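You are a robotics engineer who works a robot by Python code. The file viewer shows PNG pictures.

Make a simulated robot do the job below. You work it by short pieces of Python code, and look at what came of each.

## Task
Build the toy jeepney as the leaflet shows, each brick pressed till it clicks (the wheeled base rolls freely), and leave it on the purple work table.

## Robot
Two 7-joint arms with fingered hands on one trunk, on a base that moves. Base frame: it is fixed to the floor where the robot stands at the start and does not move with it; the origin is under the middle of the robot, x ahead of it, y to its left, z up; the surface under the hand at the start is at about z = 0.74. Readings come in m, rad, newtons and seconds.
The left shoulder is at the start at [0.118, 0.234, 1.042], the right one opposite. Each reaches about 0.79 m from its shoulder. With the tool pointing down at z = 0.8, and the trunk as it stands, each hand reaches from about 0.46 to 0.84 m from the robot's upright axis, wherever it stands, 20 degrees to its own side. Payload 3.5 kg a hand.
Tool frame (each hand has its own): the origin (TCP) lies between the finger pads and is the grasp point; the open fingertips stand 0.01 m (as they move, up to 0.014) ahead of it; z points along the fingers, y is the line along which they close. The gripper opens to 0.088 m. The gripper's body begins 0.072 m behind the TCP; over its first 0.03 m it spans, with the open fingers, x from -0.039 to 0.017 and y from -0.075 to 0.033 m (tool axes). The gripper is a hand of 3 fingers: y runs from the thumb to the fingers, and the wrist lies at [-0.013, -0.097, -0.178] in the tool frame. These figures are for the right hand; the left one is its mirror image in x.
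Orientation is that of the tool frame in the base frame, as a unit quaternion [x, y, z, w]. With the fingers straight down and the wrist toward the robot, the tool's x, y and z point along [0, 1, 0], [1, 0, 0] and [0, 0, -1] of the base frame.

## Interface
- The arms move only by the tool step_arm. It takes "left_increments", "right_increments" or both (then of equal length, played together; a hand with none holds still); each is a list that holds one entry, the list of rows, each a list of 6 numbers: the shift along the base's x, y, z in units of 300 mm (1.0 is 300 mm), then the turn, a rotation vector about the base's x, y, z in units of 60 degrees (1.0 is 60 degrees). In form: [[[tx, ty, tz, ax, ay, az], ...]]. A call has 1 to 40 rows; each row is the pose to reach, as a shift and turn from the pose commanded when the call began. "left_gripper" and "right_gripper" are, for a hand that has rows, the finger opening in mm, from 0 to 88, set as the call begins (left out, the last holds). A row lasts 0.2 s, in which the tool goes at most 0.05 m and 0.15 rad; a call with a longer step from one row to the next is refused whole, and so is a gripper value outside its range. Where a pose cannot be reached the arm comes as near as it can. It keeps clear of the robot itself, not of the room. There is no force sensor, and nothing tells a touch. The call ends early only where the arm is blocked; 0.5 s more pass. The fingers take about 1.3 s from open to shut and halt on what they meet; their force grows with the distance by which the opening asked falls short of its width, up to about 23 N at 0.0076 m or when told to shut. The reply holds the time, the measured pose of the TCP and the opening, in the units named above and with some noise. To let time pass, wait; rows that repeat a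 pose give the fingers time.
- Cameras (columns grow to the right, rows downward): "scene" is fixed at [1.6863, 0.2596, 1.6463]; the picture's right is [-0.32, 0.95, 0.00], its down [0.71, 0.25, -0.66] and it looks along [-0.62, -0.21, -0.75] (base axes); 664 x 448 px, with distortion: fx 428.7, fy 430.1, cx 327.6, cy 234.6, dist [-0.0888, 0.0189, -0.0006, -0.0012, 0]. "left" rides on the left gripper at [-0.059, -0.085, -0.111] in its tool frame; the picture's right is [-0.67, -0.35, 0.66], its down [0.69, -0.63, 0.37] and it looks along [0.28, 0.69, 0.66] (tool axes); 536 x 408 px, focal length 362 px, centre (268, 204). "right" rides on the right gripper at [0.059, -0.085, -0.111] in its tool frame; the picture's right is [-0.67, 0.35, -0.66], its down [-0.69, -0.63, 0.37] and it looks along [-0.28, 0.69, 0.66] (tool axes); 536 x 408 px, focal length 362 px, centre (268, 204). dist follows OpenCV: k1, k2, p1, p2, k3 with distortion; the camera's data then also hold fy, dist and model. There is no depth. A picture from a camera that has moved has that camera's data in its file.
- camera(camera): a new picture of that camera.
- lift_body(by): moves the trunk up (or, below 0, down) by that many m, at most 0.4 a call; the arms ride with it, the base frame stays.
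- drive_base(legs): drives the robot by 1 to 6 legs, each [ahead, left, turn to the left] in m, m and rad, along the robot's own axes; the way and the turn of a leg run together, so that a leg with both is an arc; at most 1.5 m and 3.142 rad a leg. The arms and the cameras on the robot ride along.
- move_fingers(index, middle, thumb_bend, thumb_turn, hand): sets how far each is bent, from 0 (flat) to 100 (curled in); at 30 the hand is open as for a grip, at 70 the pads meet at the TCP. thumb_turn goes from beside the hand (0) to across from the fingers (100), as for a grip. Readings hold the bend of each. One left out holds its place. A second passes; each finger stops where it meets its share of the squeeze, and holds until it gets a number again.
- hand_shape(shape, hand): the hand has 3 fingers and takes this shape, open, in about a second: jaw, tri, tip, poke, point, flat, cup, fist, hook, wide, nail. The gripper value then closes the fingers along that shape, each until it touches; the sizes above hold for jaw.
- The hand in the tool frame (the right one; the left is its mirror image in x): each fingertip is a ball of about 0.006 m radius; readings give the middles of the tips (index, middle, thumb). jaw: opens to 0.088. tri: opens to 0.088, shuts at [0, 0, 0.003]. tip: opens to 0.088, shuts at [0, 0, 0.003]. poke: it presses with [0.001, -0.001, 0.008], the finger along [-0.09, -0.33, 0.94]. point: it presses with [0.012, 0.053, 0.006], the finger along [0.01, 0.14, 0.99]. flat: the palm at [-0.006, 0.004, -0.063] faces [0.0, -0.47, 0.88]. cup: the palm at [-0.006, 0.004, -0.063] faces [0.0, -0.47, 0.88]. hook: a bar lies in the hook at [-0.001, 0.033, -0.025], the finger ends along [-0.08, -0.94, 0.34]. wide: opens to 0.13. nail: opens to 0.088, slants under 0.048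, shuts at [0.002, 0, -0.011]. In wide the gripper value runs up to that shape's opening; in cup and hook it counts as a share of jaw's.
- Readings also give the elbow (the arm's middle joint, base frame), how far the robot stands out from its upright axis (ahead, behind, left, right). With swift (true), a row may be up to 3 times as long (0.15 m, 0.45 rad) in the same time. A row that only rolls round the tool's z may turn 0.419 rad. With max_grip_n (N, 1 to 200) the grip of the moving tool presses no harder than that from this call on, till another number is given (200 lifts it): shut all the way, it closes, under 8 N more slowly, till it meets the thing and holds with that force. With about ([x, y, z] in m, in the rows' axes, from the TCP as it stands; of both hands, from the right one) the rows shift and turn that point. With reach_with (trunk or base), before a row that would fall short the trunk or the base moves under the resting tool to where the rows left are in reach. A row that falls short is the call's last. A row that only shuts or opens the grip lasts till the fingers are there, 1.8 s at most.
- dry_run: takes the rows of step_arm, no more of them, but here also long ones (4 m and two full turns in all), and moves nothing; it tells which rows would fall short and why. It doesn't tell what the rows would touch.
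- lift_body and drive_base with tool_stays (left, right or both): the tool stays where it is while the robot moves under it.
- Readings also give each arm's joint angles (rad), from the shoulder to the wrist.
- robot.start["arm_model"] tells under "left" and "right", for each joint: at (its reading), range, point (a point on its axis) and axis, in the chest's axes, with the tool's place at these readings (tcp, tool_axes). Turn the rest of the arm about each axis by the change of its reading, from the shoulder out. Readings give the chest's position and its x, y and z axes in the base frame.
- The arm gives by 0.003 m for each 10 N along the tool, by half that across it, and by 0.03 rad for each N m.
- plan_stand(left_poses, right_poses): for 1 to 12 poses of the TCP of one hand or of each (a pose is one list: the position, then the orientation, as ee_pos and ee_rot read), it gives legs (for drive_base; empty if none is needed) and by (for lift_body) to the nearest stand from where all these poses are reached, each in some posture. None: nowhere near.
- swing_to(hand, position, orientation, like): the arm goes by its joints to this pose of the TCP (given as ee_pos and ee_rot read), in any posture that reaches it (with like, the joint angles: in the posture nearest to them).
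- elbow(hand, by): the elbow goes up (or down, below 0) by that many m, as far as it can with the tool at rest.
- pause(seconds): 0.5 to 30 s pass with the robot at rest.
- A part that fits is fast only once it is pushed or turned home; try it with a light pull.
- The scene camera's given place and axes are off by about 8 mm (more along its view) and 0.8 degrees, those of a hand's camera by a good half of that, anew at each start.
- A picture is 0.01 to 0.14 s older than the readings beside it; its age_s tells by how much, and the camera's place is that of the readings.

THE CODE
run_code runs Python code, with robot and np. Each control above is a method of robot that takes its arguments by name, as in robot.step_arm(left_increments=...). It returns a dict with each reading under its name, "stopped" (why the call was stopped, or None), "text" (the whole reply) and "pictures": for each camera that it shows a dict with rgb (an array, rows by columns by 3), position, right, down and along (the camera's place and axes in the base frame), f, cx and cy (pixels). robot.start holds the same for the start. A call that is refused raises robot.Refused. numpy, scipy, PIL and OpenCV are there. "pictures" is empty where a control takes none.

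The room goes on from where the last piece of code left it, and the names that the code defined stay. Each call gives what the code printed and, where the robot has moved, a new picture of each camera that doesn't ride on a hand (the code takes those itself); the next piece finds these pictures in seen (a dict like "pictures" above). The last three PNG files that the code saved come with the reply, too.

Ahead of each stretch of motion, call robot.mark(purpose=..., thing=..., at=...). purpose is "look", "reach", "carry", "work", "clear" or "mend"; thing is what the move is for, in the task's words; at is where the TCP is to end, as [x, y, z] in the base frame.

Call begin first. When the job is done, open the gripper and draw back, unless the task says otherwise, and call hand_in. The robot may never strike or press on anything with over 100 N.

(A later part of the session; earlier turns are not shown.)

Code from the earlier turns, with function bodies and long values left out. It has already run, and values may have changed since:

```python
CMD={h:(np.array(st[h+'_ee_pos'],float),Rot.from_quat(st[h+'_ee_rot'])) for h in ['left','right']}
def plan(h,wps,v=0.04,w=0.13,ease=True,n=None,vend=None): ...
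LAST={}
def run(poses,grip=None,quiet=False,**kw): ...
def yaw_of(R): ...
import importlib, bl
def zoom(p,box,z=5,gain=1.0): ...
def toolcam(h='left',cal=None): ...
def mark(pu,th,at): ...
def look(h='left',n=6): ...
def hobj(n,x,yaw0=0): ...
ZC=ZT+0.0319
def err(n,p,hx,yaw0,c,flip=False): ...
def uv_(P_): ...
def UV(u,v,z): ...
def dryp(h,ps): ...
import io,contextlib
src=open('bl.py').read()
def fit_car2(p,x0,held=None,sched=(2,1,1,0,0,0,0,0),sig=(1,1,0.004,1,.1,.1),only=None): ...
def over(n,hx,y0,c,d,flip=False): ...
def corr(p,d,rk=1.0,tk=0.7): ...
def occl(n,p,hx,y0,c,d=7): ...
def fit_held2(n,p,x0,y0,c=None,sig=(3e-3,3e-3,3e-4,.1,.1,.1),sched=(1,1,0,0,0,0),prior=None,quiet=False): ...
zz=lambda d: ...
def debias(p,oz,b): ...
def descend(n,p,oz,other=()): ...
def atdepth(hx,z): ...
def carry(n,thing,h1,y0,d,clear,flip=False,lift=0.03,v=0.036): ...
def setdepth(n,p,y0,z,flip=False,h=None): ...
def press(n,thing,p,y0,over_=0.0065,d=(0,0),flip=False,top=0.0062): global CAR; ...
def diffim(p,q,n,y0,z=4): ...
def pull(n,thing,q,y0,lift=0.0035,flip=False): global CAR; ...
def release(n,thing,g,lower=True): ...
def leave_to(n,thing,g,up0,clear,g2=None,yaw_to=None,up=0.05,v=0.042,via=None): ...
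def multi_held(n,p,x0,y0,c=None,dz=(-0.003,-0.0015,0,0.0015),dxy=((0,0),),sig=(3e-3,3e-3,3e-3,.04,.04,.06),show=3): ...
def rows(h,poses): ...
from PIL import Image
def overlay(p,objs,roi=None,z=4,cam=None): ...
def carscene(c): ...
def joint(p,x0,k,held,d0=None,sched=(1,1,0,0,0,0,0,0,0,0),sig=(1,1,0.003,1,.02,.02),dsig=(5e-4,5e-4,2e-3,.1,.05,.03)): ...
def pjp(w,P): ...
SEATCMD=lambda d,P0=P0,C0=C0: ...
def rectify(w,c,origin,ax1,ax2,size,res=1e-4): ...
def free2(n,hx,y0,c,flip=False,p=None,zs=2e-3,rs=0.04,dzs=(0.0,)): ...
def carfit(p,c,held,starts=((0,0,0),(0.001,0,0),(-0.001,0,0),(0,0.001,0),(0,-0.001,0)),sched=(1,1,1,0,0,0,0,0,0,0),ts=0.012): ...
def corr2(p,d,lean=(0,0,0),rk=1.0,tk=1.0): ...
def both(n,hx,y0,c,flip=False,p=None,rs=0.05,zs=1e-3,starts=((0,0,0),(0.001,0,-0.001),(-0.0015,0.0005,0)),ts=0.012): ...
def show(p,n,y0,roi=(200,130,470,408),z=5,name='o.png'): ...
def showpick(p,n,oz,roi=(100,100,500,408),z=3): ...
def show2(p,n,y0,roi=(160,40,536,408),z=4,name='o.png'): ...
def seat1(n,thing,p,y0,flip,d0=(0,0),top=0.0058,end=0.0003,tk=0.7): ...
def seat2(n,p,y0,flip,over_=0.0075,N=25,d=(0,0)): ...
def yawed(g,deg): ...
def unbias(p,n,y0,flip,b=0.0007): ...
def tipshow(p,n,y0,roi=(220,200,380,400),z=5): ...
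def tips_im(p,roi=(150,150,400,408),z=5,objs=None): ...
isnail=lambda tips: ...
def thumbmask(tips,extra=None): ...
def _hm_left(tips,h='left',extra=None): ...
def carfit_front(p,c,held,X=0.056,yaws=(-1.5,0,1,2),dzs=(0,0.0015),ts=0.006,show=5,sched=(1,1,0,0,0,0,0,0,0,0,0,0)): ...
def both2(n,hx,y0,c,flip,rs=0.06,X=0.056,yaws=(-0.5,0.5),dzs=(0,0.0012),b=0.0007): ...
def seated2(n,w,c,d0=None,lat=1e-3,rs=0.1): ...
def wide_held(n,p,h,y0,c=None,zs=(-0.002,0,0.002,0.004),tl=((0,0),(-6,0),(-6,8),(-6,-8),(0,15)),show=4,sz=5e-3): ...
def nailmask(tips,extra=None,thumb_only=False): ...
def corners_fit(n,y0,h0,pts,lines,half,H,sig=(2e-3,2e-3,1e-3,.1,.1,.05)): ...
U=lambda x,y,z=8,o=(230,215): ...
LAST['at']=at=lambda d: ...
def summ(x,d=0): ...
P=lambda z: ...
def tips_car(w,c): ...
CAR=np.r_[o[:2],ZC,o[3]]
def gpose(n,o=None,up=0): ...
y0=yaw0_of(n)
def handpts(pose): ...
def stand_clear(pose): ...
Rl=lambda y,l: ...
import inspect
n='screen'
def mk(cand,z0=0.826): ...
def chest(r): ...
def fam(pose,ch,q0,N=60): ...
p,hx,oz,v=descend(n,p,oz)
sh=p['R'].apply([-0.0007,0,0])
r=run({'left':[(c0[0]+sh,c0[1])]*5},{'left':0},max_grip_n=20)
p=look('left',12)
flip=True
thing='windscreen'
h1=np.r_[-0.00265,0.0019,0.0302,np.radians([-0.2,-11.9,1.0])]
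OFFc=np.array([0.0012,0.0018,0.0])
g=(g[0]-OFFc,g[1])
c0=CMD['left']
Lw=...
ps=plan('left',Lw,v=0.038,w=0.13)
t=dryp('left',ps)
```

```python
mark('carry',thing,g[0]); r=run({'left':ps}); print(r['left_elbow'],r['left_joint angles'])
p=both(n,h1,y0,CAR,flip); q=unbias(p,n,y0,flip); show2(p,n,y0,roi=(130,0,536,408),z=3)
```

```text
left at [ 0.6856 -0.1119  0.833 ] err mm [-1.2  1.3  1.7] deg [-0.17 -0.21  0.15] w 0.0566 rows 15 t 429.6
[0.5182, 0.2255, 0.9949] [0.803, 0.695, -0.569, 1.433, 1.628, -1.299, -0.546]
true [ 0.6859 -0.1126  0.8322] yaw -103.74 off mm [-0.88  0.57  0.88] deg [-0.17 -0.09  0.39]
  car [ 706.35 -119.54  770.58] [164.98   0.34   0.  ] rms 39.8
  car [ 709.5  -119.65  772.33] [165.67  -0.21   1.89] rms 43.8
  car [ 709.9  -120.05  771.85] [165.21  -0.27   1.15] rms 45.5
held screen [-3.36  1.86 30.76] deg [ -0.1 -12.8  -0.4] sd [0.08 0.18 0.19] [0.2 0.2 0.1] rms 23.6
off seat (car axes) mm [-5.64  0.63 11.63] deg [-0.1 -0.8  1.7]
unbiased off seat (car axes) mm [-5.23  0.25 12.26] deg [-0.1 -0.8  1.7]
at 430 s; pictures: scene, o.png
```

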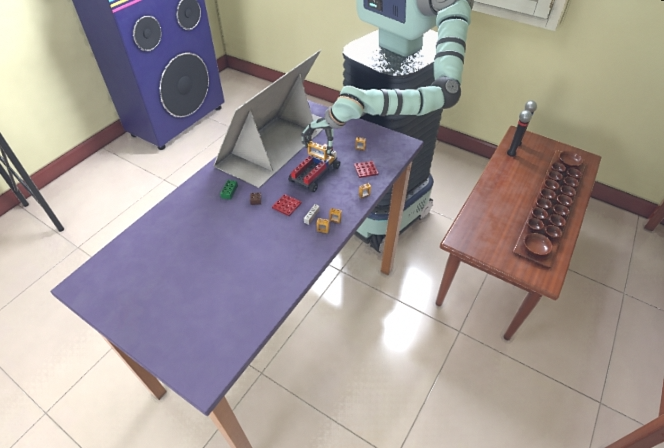

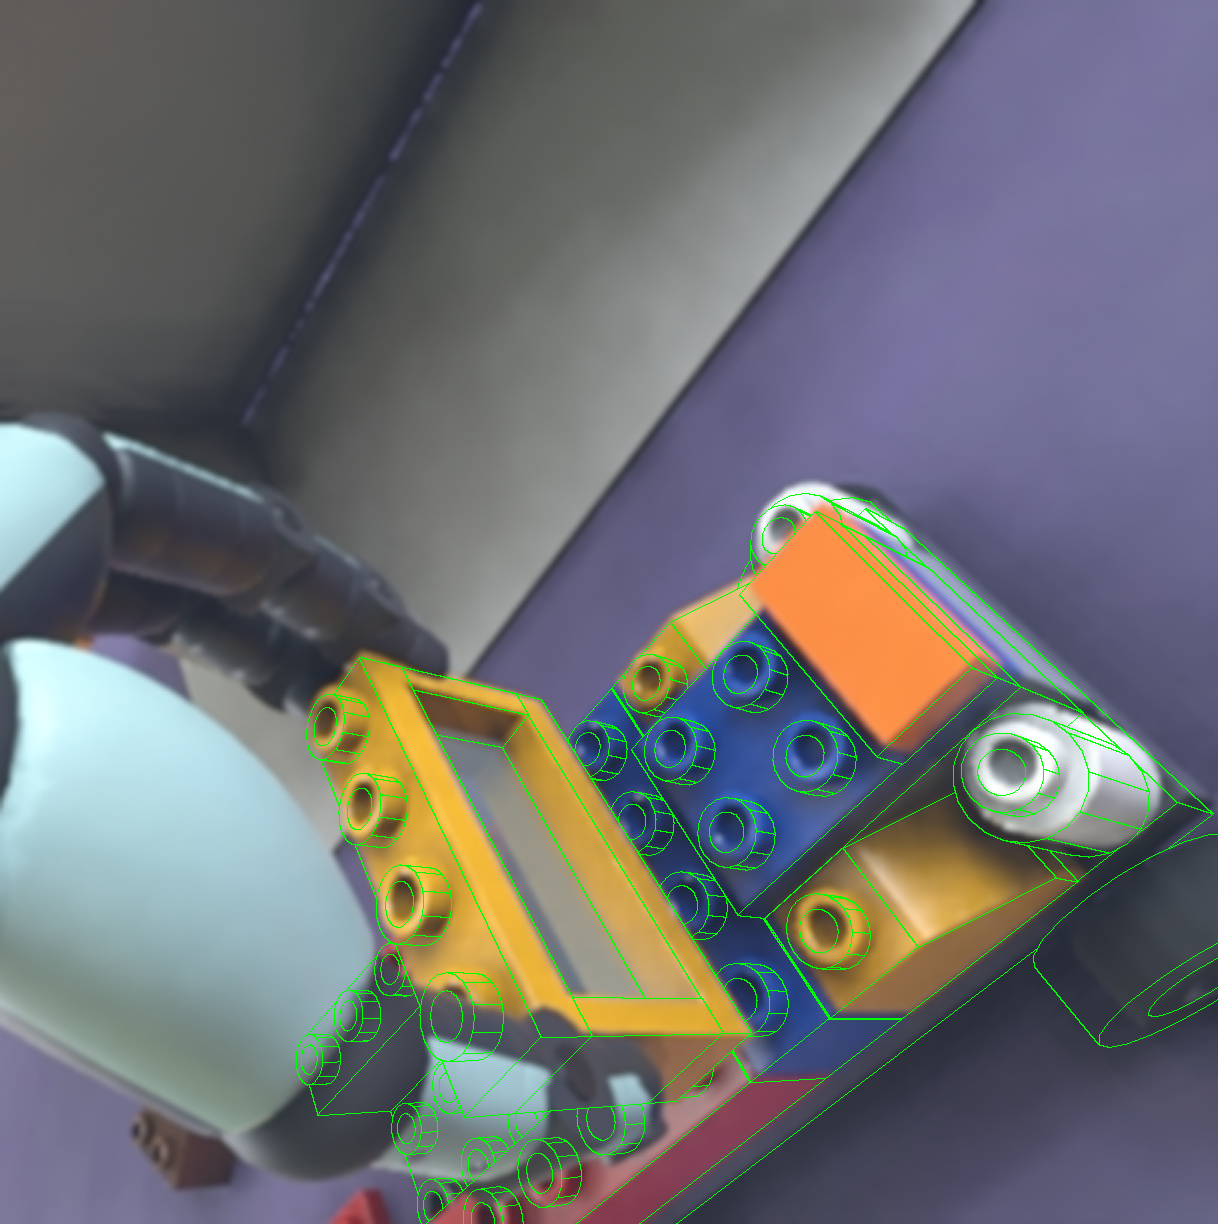

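```python
c=p['car']; R_=[]
for dyaw in (-1.5,0,1.5):
  for dx in (-0.001,0.0005):
    with contextlib.redirect_stdout(io.StringIO()): c2,vc=fit_car2(p,np.r_[c[0]+dx,c[1],ZC+0.0005,c[3]+np.radians(dyaw),0,0],(n,p['hx'],y0),sched=(3,2,2,1,1,1,0,0,0,0,0,0),sig=(1,1,0.003,1,.012,.012))
    R_.append((vc.rms,c2,vc)); print((c2[:3]*1e3).round(2),np.degrees(c2[3:]).round(2),round(vc.rms,1))
R_.sort(key=lambda t:t[0]); p['car']=R_[0][1]; p['e'],p['a']=err(n,p,p['hx'],y0,p['car'],flip); show2(p,n,y0,roi=(230,130,536,408),z=4)
```

```text
[ 704.53 -118.82  770.95] [164.96   0.35  -0.22] 22.9
[ 705.15 -118.82  771.79] [165.05   0.33   0.77] 24.6
[ 704.53 -118.86  770.91] [164.96   0.37  -0.22] 22.9
[ 704.76 -118.89  770.94] [165.07   0.37   0.05] 23.1
[ 704.53 -118.95  770.69] [164.99   0.43  -0.28] 23.0
[ 705.07 -119.33  770.33] [165.32   0.44   0.28] 24.5
off seat (car axes) mm [-7.46  0.87 11.19] deg [-0.1 -0.6  1.7]
at 430 s; pictures: o.png
```

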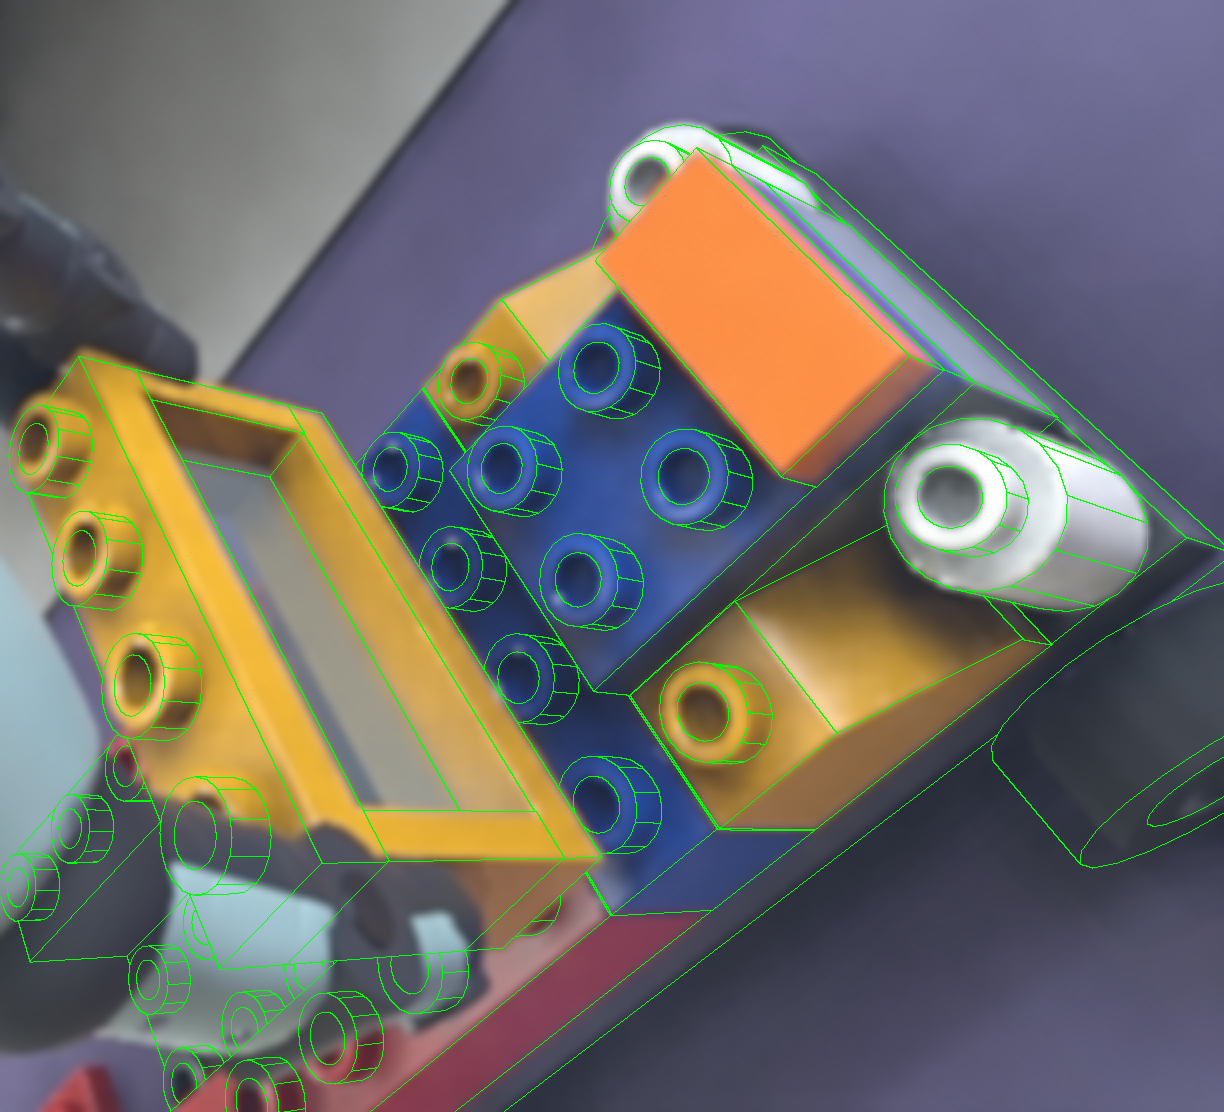

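```python
h2,v=multi_held(n,p,p['hx'],y0,p['car'],dz=(-0.0015,-0.0007,0,0.0007)); p['hx']=h2; p['e'],p['a']=err(n,p,h2,y0,p['car'],flip); q=unbias(p,n,y0,flip)
CAR=p['car'][:4].copy()
w1_=corr(q,(-0.002,0,0.008),tk=0.7); w2_=corr(q,(-0.0008,0,0.0056),tk=0.7)
mark('carry',thing,w2_[0]); r=run({'left':[w1_,w2_]})
p=both(n,h2,y0,CAR,flip); q=unbias(p,n,y0,flip); show2(p,n,y0,roi=(230,130,536,408),z=4)
```

```text
rms 23.6 [-3.38  1.81 30.68] [ -0.1 -12.6  -0.4]
  rms 23.6 [-3.26  2.12 31.03] [ -0.3 -12.9  -0.3]
  rms 23.7 [-3.42  1.64 30.48] [ -0.1 -12.6  -0.5]
off seat (car axes) mm [-7.42  0.82 11.27] deg [-0.1 -0.4  1.7]
unbiased off seat (car axes) mm [-7.01  0.44 11.9 ] deg [-0.1 -0.4  1.7]
left at [ 0.6791 -0.1086  0.8263] err mm [-1.7  2.4  1.3] deg [0.05 0.01 0.  ] w 0.0546 rows 2 t 430.4
true [ 0.68   -0.1101  0.8248] yaw -105.67 off mm [-0.86  0.94 -0.2 ] deg [0.02 0.09 0.16]
  car [ 705.8  -119.32  770.64] [164.95   0.45  -0.25] rms 25.6
  car [ 705.89 -119.47  770.51] [164.9    0.49  -0.23] rms 25.6
  car [ 705.89 -119.48  770.5 ] [164.91   0.46  -0.23] rms 25.7
held screen [-2.41  1.55 30.65] deg [  0.6 -12.2   0.8] sd [0.1  0.19 0.23] [0.2 0.2 0.1] rms 25.3
off seat (car axes) mm [-0.61 -0.44  4.4 ] deg [-1.1  0.1 -1.4]
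unbiased off seat (car axes) mm [-0.2  -0.83  5.03] deg [-1.1  0.1 -1.4]
at 430 s; pictures: scene, o.png
```

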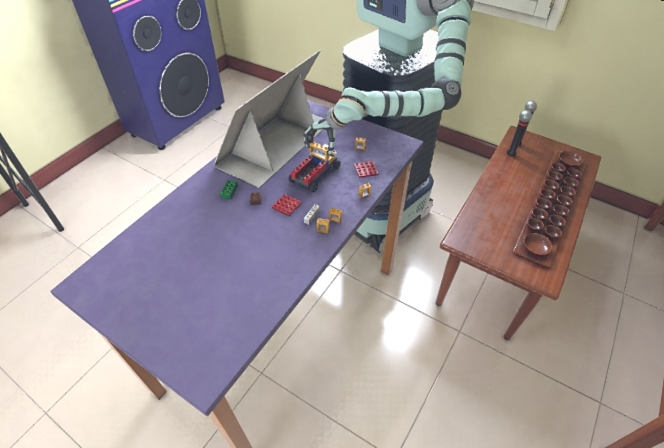

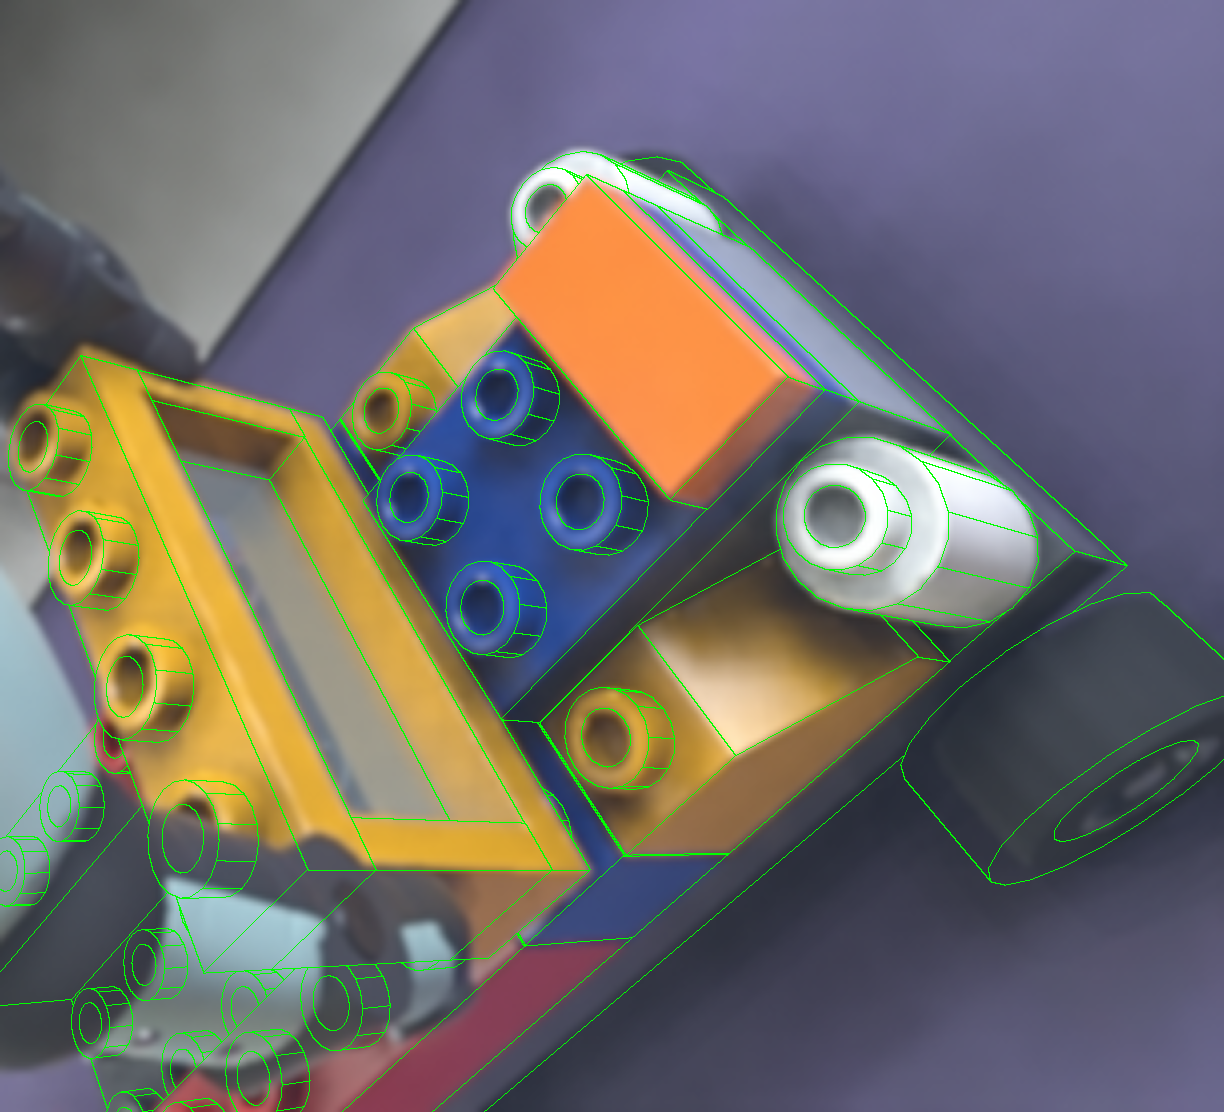

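```python
print(p['tips'],LAST['r']['left_bend'])
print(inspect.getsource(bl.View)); 
src=open(bl.__file__).read(); i=src.find('win'); print(src[:4500])
Image.fromarray(zoom(p,(220,205,400,408),7,1.0)).save('o.png')
```

```text
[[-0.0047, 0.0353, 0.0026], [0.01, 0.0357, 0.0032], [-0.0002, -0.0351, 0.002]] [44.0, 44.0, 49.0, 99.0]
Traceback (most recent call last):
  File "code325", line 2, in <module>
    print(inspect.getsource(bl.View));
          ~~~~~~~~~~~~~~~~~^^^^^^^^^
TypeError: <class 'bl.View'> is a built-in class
at 430 s; pictures: none, as the robot has not moved
```

```python
print(dir(bl))
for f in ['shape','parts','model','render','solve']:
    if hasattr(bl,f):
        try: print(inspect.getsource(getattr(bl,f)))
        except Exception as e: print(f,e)
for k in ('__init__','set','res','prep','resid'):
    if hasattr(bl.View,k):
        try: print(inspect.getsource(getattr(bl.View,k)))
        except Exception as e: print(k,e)
print([k for k in dir(bl.View) if not k.startswith('__')])
Image.fromarray(zoom(p,(220,205,400,408),7,1.0)).save('o.png')
```

```text
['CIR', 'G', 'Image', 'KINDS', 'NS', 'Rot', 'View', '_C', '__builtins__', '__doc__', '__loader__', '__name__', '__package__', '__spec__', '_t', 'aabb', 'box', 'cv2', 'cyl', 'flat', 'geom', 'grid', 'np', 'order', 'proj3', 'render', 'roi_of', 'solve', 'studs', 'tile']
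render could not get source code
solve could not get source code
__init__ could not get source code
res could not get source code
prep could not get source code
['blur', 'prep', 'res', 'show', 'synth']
at 430 s; pictures: o.png
```

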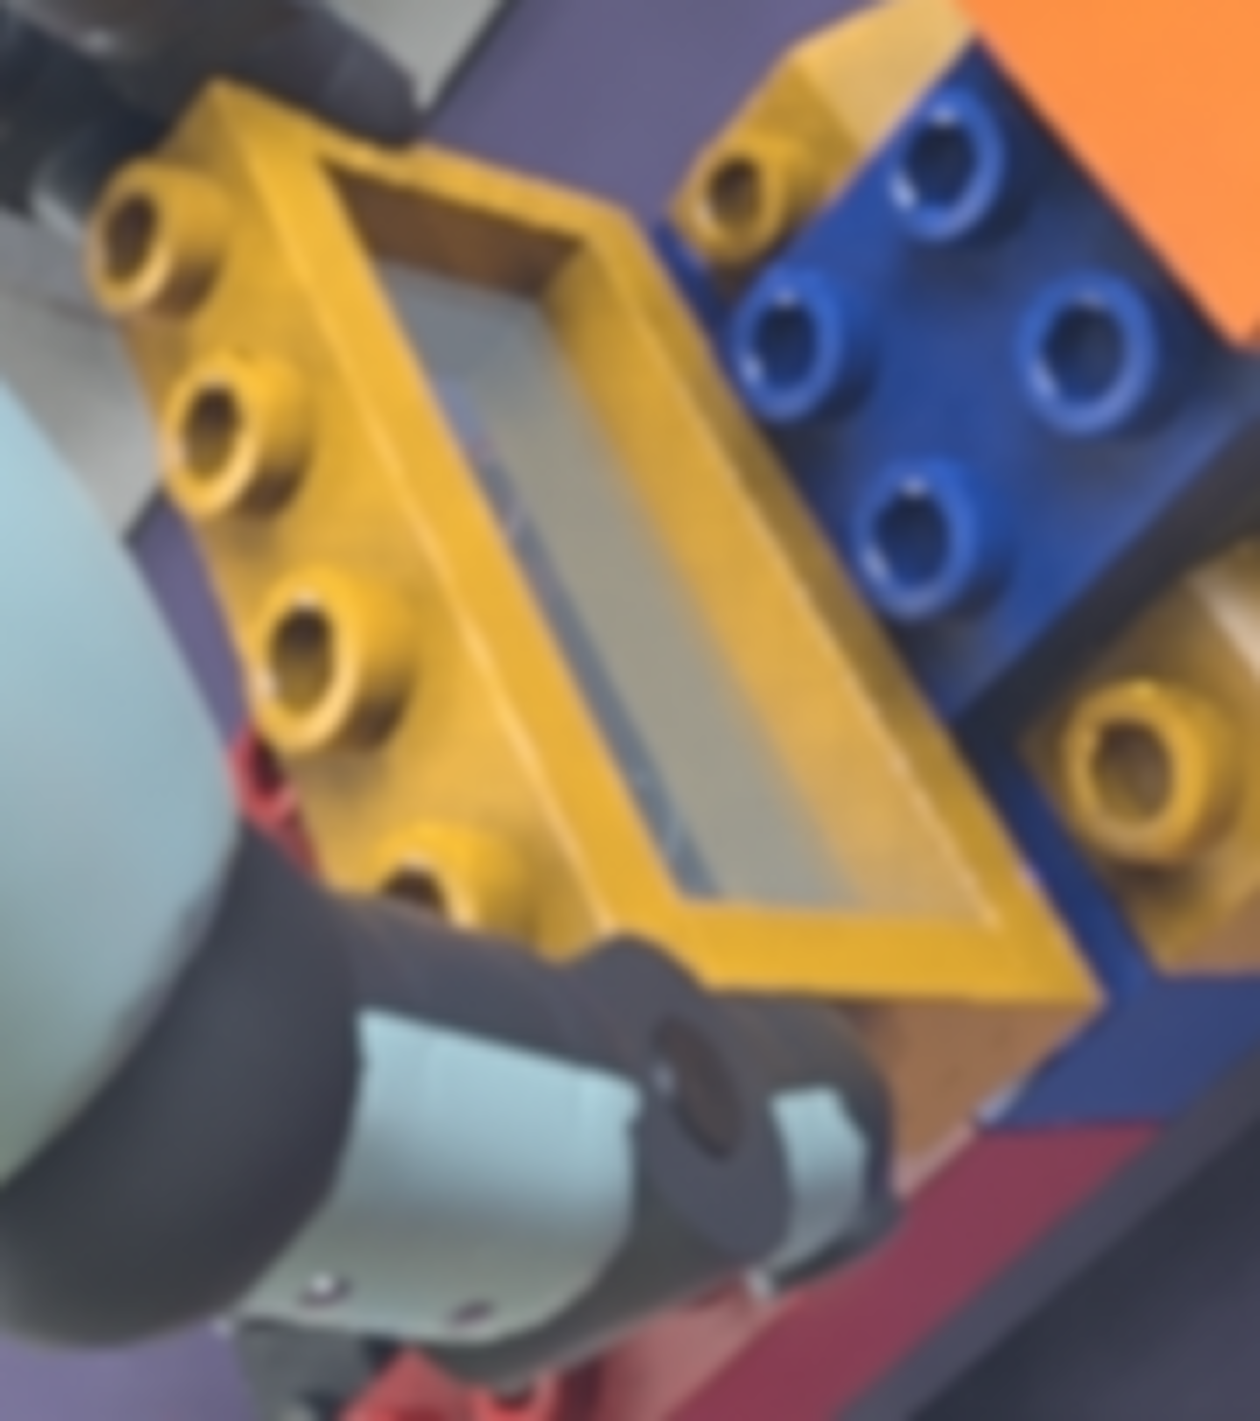

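```python
print(type(bl.KINDS),type(bl.G)); 
try: 
    g_=bl.geom('win4'); print(type(g_),len(g_)); print(str(g_)[:3000])
except Exception as e: print(e)
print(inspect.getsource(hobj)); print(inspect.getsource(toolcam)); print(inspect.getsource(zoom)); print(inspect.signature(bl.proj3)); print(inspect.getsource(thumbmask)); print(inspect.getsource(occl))
```

```text
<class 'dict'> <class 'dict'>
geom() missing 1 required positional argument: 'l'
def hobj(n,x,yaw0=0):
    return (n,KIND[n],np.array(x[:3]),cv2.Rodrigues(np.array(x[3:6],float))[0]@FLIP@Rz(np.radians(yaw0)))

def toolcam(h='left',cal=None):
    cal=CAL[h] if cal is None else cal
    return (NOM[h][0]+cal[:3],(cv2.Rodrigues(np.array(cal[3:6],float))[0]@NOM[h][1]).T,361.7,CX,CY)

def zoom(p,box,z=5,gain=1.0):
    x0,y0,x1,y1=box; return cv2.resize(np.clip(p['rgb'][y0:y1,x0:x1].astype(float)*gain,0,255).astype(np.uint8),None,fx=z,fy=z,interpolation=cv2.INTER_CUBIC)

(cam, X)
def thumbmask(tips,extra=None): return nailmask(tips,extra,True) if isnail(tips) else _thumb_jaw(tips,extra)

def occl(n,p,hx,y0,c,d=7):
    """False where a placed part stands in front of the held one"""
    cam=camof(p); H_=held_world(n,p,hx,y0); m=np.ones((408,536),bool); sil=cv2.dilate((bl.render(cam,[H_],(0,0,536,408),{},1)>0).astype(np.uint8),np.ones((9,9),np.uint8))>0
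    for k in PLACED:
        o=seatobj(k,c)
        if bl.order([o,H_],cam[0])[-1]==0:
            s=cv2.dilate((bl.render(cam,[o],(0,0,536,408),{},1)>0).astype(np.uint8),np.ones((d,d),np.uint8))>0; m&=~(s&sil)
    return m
at 430 s; pictures: none, as the robot has not moved
```

```python
K4=bl.KINDS['win4']; print(type(K4),len(K4))
for e_ in (K4 if not isinstance(K4,dict) else K4.items()):
    print(str(e_)[:400].replace('\n',' '))
print(list(bl.G.keys())[:10])
```

```text
<class 'tuple'> 3
4
1
2
['P', 'H', 'hs', 'rs', 'ri', 'gap', 'bt', 'wr', 'wz', 'wx']
at 430 s; pictures: none, as the robot has not moved
```

```python
print(bl.G, bl.KINDS)
from scipy.optimize import least_squares
tc=toolcam('left')
def prj(X,cam=tc):
    Y=(np.atleast_2d(X)-cam[0])@cam[1].T; return np.c_[cam[3]+cam[2]*Y[:,0]/Y[:,2],cam[4]+cam[2]*Y[:,1]/Y[:,2]]
def unz(pts,roi,z): return (np.array(pts,float)+0.5)/z-0.5+np.array(roi[:2])
roi=(220,205,400,408)
o_=hobj(n,p['hx'],y0)
L2=0.032-bl.G['gap']; W2=0.008-bl.G['gap']; Ht=0.0384
for sx in (-1,1):
  for sy in (-1,1):
    for z in (0,Ht): print(sx,sy,z,((prj(o_[2]+o_[3]@[sx*L2,sy*W2,z])[0]-roi[:2]+0.5)*7).round())
```

```text
{'P': 0.016, 'H': 0.0192, 'hs': 0.0045, 'rs': 0.00475, 'ri': 0.00275, 'gap': 0.0001, 'bt': 0.0128, 'wr': 0.0158, 'wz': -0.0196, 'wx': 0.0624, 'wy0': 0.0332, 'wy1': 0.0455, 'lip': 0.0068, 'wf': 0.005, 'wt': 0.008, 'wb': 0.006} {'b2x3': (3, 2, 1), 'b1x4': (4, 1, 1), 'b1x6': (6, 1, 1), 'p2x3': (3, 2, 0.3333333333333333), 'tile': (2, 1, 0.3333333333333333), 'p4x4': (4, 4, 0.3333333333333333), 'b2x4': (4, 2, 1), 'b2x2': (2, 2, 1), 'round': (1, 1, 1), 'slope': (2, 1, 1), 'win2': (2, 1, 2), 'win4': (4, 1, 2), 'base': (10, 4, 0)}
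-1 -1 0 [514. 350.]
-1 -1 0.0384 [ 92. 265.]
-1 1 0 [634. 205.]
-1 1 0.0384 [212.  97.]
1 -1 0 [ 925. 1150.]
1 -1 0.0384 [ 427. 1176.]
1 1 0 [1102.  997.]
1 1 0.0384 [609. 996.]
at 430 s; pictures: none, as the robot has not moved
```

```python
def ptfit(n,y0,x0,pts,lines,roi,z,sig=(3e-3,3e-3,3e-3,.1,.1,.1),verbose=True):
    """pts: [(model xyz, zoom px, weight)], lines: [(A,B,[zoom px...],weight)]"""
    def res(x):
        o_=hobj(n,x,y0); T=lambda X: prj(o_[2]+np.array(X,float)@o_[3].T)[0]; R_=[]
        for X,u_,w in pts: R_+=list((T(X)-unz(u_,roi,z))*w)
        for A,B,us,w in lines:
            a,b=T(A),T(B); d=(b-a)/np.linalg.norm(b-a)
            for u_ in us: e=unz(u_,roi,z)-a; R_.append((e[0]*d[1]-e[1]*d[0])*w)
        return np.r_[np.array(R_)/0.4,(x-x0)/np.array(sig)]
    s_=least_squares(res,x0,x_scale=[1e-3]*3+[.02]*3); x=s_.x; sd=np.sqrt(np.diag(np.linalg.inv(s_.jac.T@s_.jac)))
    if verbose: print('pt',(x[:3]*1e3).round(2),np.degrees(x[3:]).round(1),'sd',(sd[:3]*1e3).round(2),np.degrees(sd[3:]).round(1)); print((s_.fun[:-6]*0.4).round(1))
    return x
hs=0.0045
pts=[((-L2,W2,Ht),(216,74),1),((-L2,W2,0),(629,207),1),((L2,W2,0),(1108,999),1),((-0.024,0,Ht+hs),(135,240),1),((-0.008,0,Ht+hs),(212,438),1),((0.008,0,Ht+hs),(305,663),1)]
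lines=[((L2,W2,0),(L2,W2,Ht),[(720,988),(900,994)],1),((L2,W2,0),(L2,-W2,0),[(1020,1072),(930,1160)],0.5),((-L2,-W2,Ht),(L2,-W2,Ht),[(118,330),(205,575),(310,845)],0.7),((-L2,W2,Ht),(L2,W2,Ht),[(470,625),(600,905)],0.5)]
h3=ptfit(n,y0,p['hx'],pts,lines,roi,7)
print(err(n,p,h3,y0,p['car'],flip))
x,v=fit_held2(n,p,h3,y0,p['car'],sig=(2e-3,2e-3,2e-3,.05,.05,.05),sched=(0,0,0,0,0,0)); print(err(n,p,x,y0,p['car'],flip))
pp=dict(p); pp['hx']=h3; show2(pp,n,y0,roi=roi,z=7)
```

```text
pt [-2.57  0.89 29.4 ] [-0.1 -9.6  0.5] sd [0.17 0.19 0.25] [0.2 0.3 0.2]
[ 0.3  1.  -0.2 -0.3  0.1  0.3 -0.6 -0.2 -0.3 -0.5 -0.4 -0.1 -0.2 -0.1 -0.2  0.5 -0.1 -0.8 -0.7 -0.1 -0.2]
off seat (car axes) mm [-0.19 -1.09  5.58] deg [-0.4  2.8 -1.1]
(array([-0.0002, -0.0011,  0.0056]), array([-0.0077,  0.0486, -0.019 ]))
held screen [-2.35  0.91 29.71] deg [  0.5 -10.    0.3] sd [0.1  0.17 0.19] [0.2 0.2 0.1] rms 25.0
off seat (car axes) mm [-0.48 -1.08  5.33] deg [-1.   2.4 -0.9]
(array([-0.0005, -0.0011,  0.0053]), array([-0.0171,  0.0412, -0.0157]))
at 430 s; pictures: o.png
```

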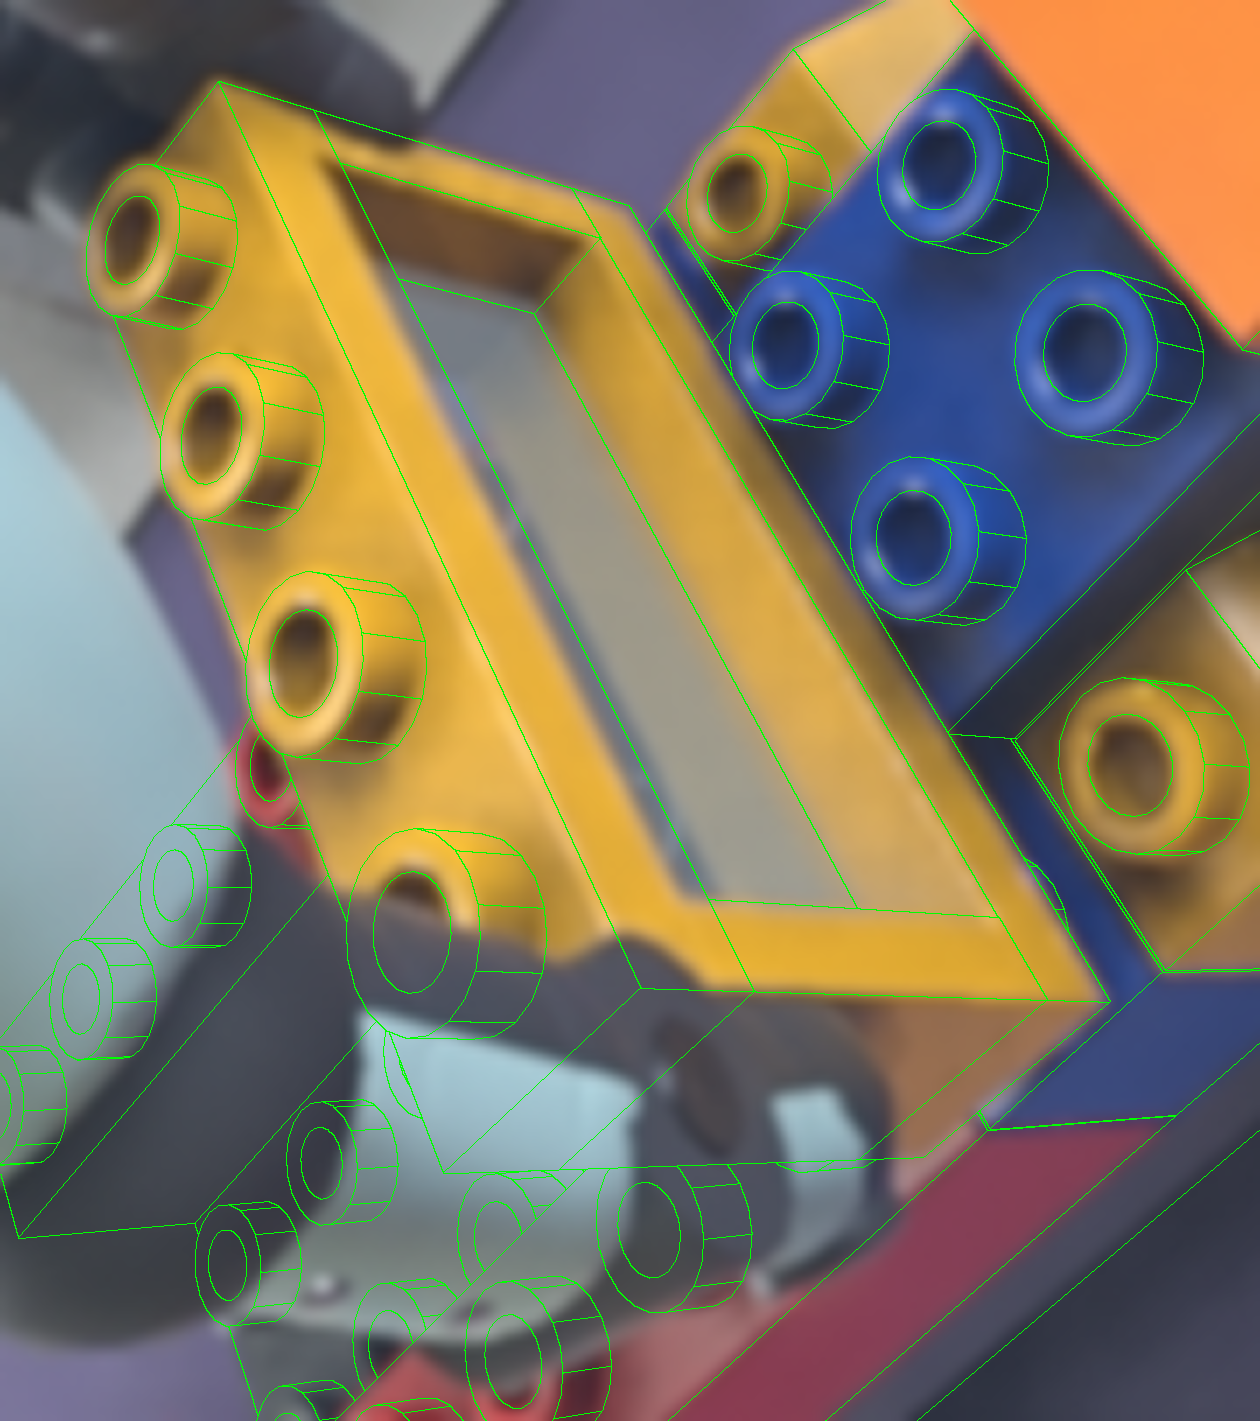

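```python
o_=hobj(n,h3,y0)
def back(u_,axis,val):
    u_=unz(u_,roi,7); d=tc[1].T@np.array([(u_[0]-tc[3])/tc[2],(u_[1]-tc[4])/tc[2],1]); O=o_[3].T@(tc[0]-o_[2]); d=o_[3].T@d; t_=(val-O[axis])/d[axis]; return (O+t_*d)*1e3
for u_ in [(315,155),(590,237),(1003,926),(682,900),(500,560),(800,585),(850,915)]: print(back(u_,1,W2).round(2))
print('pane',back((538,297),2,0.006).round(2),back((868,905),2,0.006).round(2),back((385,258),0,-0.027).round(2))
print(type(bl._C), list(bl._C.keys())[:5] if isinstance(bl._C,dict) else None)
```

```text
[-26.85   7.9   32.45]
[-26.56   7.9    7.17]
[27.46  7.9   6.05]
[27.04  7.9  32.37]
[ 6.07  7.9  33.63]
[3.82 7.9  6.39]
[27.33  7.9  19.44]
pane [-27.51   1.04   6.  ] [21.44  0.8   6.  ] [-27.     1.32  21.24]
<class 'dict'> [('round', 'round1:', (0.016, 0.0192, 0.0045, 0.00475, 0.00275, 0.0001, 0.0128, 0.0158, -0.0196, 0.0624, 0.0332, 0.0455, 0.0068, 0.005, 0.008, 0.006)), ('p4x4', 'pla:', (0.016, 0.0192, 0.0045, 0.00475, 0.00275, 0.0001, 0.0128, 0.0158, -0.0196, 0.0624, 0.0332, 0.0455, 0.0068, 0.005, 0.008, 0.006)), ('b1x6', 'reda:', (0.016, 0.0192, 0.0045, 0.00475, 0.00275, 0.0001, 0.0128, 0.0158, -0.0196, 0.0624, 0.0332, 0.0455, 0.0068, 0.005, 0.008, 0.006)), ('base', 'car:', (0.016, 0.0192, 0.0045, 0.00475, 0.00275, 0.0001, 0.0128, 0.0158, -0.0196, 0.0624, 0.0332, 0.0455, 0.0068, 0.005, 0.008, 0.006)), ('p4x4', 'plb:', (0.016, 0.0192, 0.0045, 0.00475, 0.00275, 0.0001, 0.0128, 0.0158, -0.0196, 0.0624, 0.0332, 0.0455, 0.0068, 0.005, 0.008, 0.006))]
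at 430 s; pictures: none, as the robot has not moved
```

```python
bl.G.update(wt=0.0058,wb=0.0063,wf=0.0048)
for k in range(2):
    p=both(n,h3,y0,CAR,flip,starts=((0,0,0),(0.0005,0,0))); q=unbias(p,n,y0,flip,0.0005)
show2(p,n,y0,roi=roi,z=6)
```

```text
true [ 0.68   -0.1101  0.8248] yaw -105.67 off mm [-0.86  0.94 -0.2 ] deg [0.02 0.09 0.16]
  car [ 705.87 -119.47  770.51] [164.9    0.5   -0.25] rms 25.6
  car [ 705.89 -119.46  770.53] [164.92   0.47  -0.22] rms 25.6
held screen [-2.31  0.75 29.64] deg [ 0.6 -9.4  0.2] sd [0.09 0.16 0.17] [0.2 0.2 0.1] rms 20.2
off seat (car axes) mm [-0.4  -1.32  5.53] deg [-1.1  2.9 -0.7]
unbiased off seat (car axes) mm [-0.1  -1.6   5.98] deg [-1.1  2.9 -0.7]
true [ 0.68   -0.1101  0.8248] yaw -105.67 off mm [-0.86  0.94 -0.2 ] deg [0.02 0.09 0.16]
  car [ 705.88 -119.44  770.53] [164.91   0.48  -0.24] rms 25.7
  car [ 705.89 -119.39  770.62] [164.93   0.45  -0.21] rms 25.7
held screen [-2.31  0.76 29.65] deg [ 0.6 -9.4  0.2] sd [0.08 0.15 0.16] [0.2 0.2 0.1] rms 20.3
off seat (car axes) mm [-0.4  -1.3   5.51] deg [-1.1  2.9 -0.7]
unbiased off seat (car axes) mm [-0.1  -1.57  5.96] deg [-1.1  2.9 -0.7]
at 430 s; pictures: o.png
```

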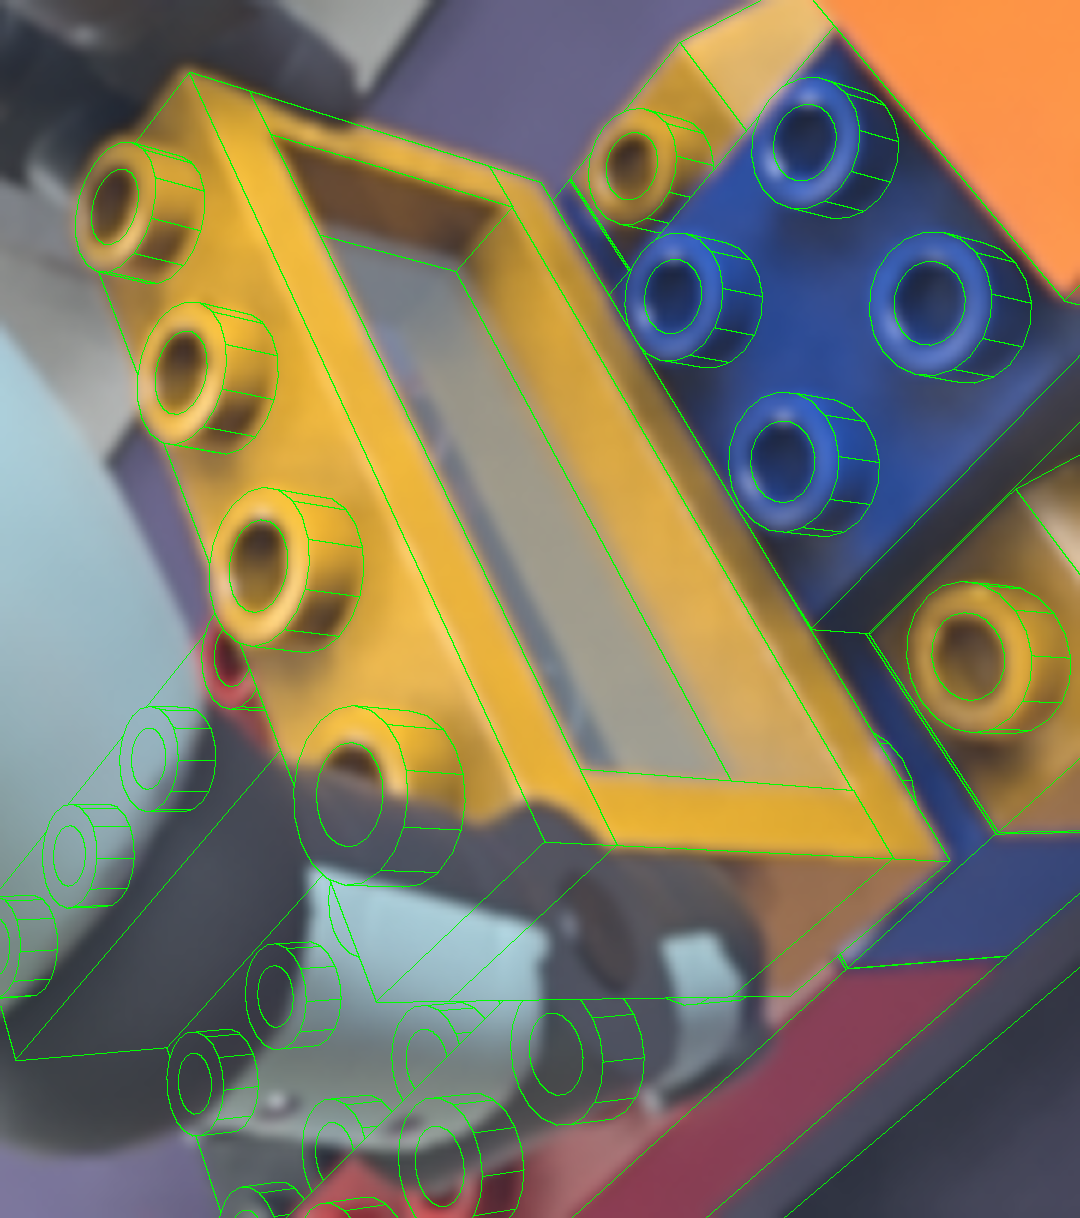

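```python
q['e']=np.array([-0.00015,-0.0013,0.0058]); q['a']=np.radians([-0.6,2.8,-0.9])
w2_=corr(q,(-0.0002,0,0.0054),tk=1.0)
mark('carry',thing,w2_[0]); r=run({'left':[w2_]})
h3=p['hx']; CAR=p['car'][:4].copy()
p=both(n,h3,y0,CAR,flip,starts=((0,0,0),(0.0005,0,0))); q=unbias(p,n,y0,flip,0.0005); show2(p,n,y0,roi=roi,z=6)
```

```text
left at [ 0.6789 -0.1092  0.8251] err mm [-3.1  3.2  0.4] deg [-0.32 -0.37  0.09] w 0.0546 rows 1 t 431.6
true [ 0.6814 -0.1095  0.8245] yaw -104.61 off mm [-0.57  2.94 -0.21] deg [-0.33 -0.16  0.3 ]
  car [ 705.74 -117.88  770.81] [164.94   0.42  -0.3 ] rms 23.8
  car [ 705.71 -117.91  770.73] [164.94   0.46  -0.36] rms 23.8
held screen [-2.29  0.76 29.62] deg [ 0.6 -9.4  0.3] sd [0.08 0.16 0.19] [0.2 0.2 0.1] rms 19.7
off seat (car axes) mm [-0.9  -0.42  4.84] deg [-0.2  0.6  0.2]
unbiased off seat (car axes) mm [-0.62 -0.7   5.29] deg [-0.2  0.6  0.2]
at 432 s; pictures: scene, o.png
```

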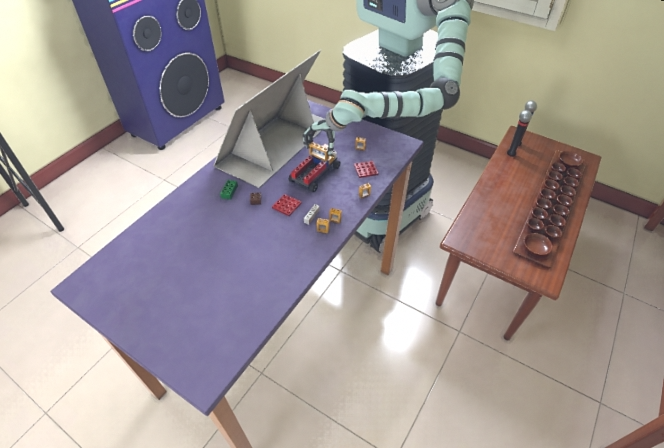

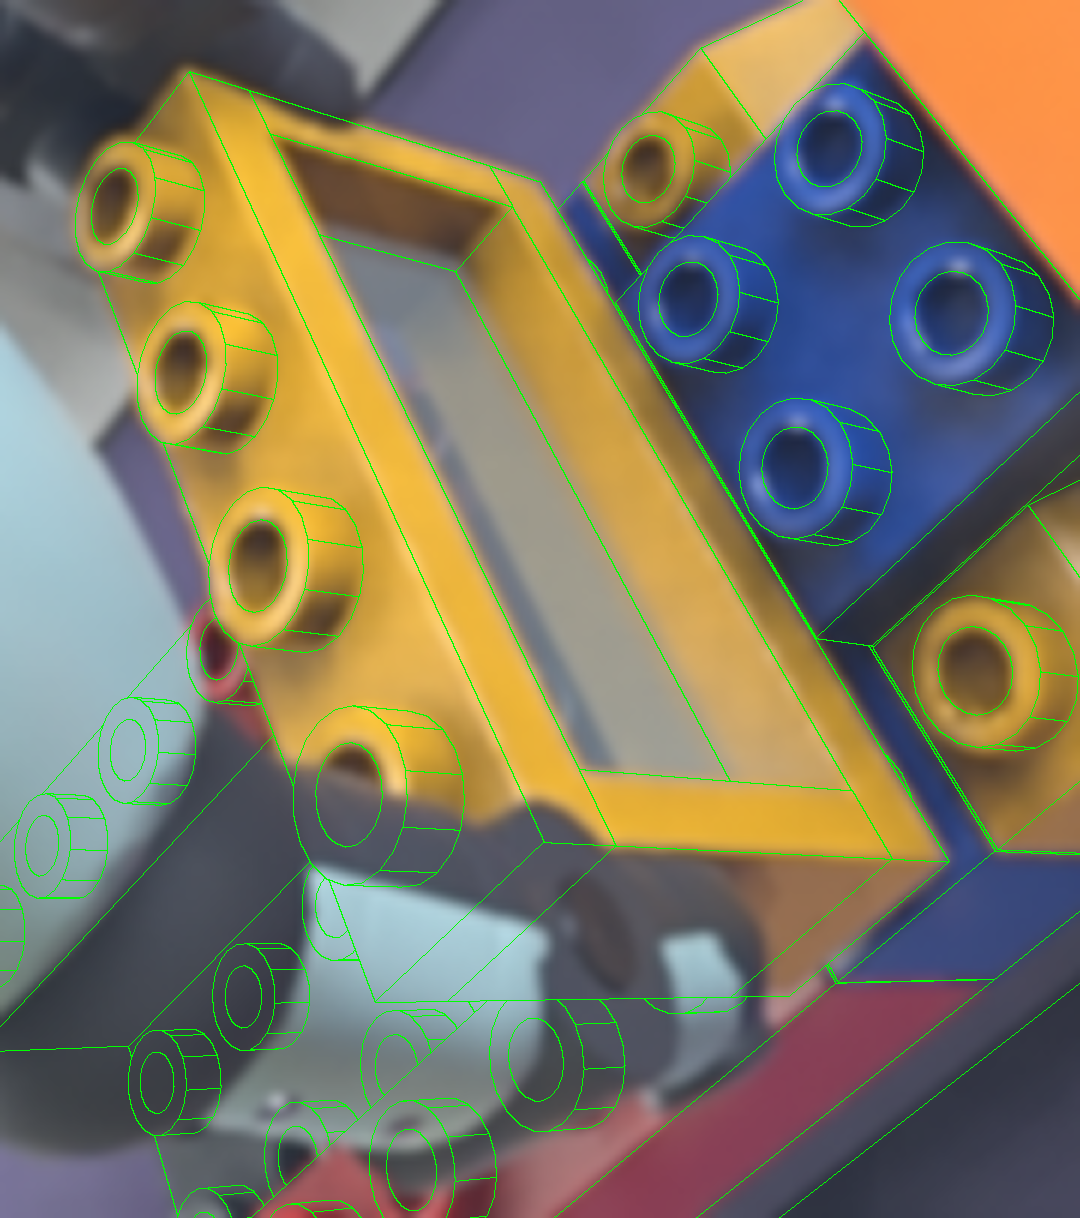

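```python
q['e']=np.array([-0.0007,-0.00055,0.0051])
p=seat1(n,thing,q,y0,flip,top=0.005); q=unbias(p,n,y0,flip,0.0005); show2(p,n,y0,roi=roi,z=6)
```

```text
0.0546 None
true [ 0.6806 -0.11    0.8225] yaw -105.01 off mm [-0.76  2.78  2.54] deg [-0.06 -0.17  0.14]
  car [ 706.04 -118.11  771.06] [164.54   0.34  -0.26] rms 24.2
  car [ 706.14 -118.19  771.1 ] [164.52   0.38  -0.17] rms 24.2
  car [ 706.11 -118.24  770.96] [164.51   0.38  -0.24] rms 24.3
held screen [-1.36  0.78 29.43] deg [ 0.7 -8.2  0.8] sd [0.1  0.13 0.16] [0.2 0.2 0.1] rms 19.8
off seat (car axes) mm [-0.58  0.19  2.88] deg [-0.4  1.3 -0.2]
unbiased off seat (car axes) mm [-0.3  -0.09  3.33] deg [-0.4  1.3 -0.2]
at 432 s; pictures: scene, o.png
```

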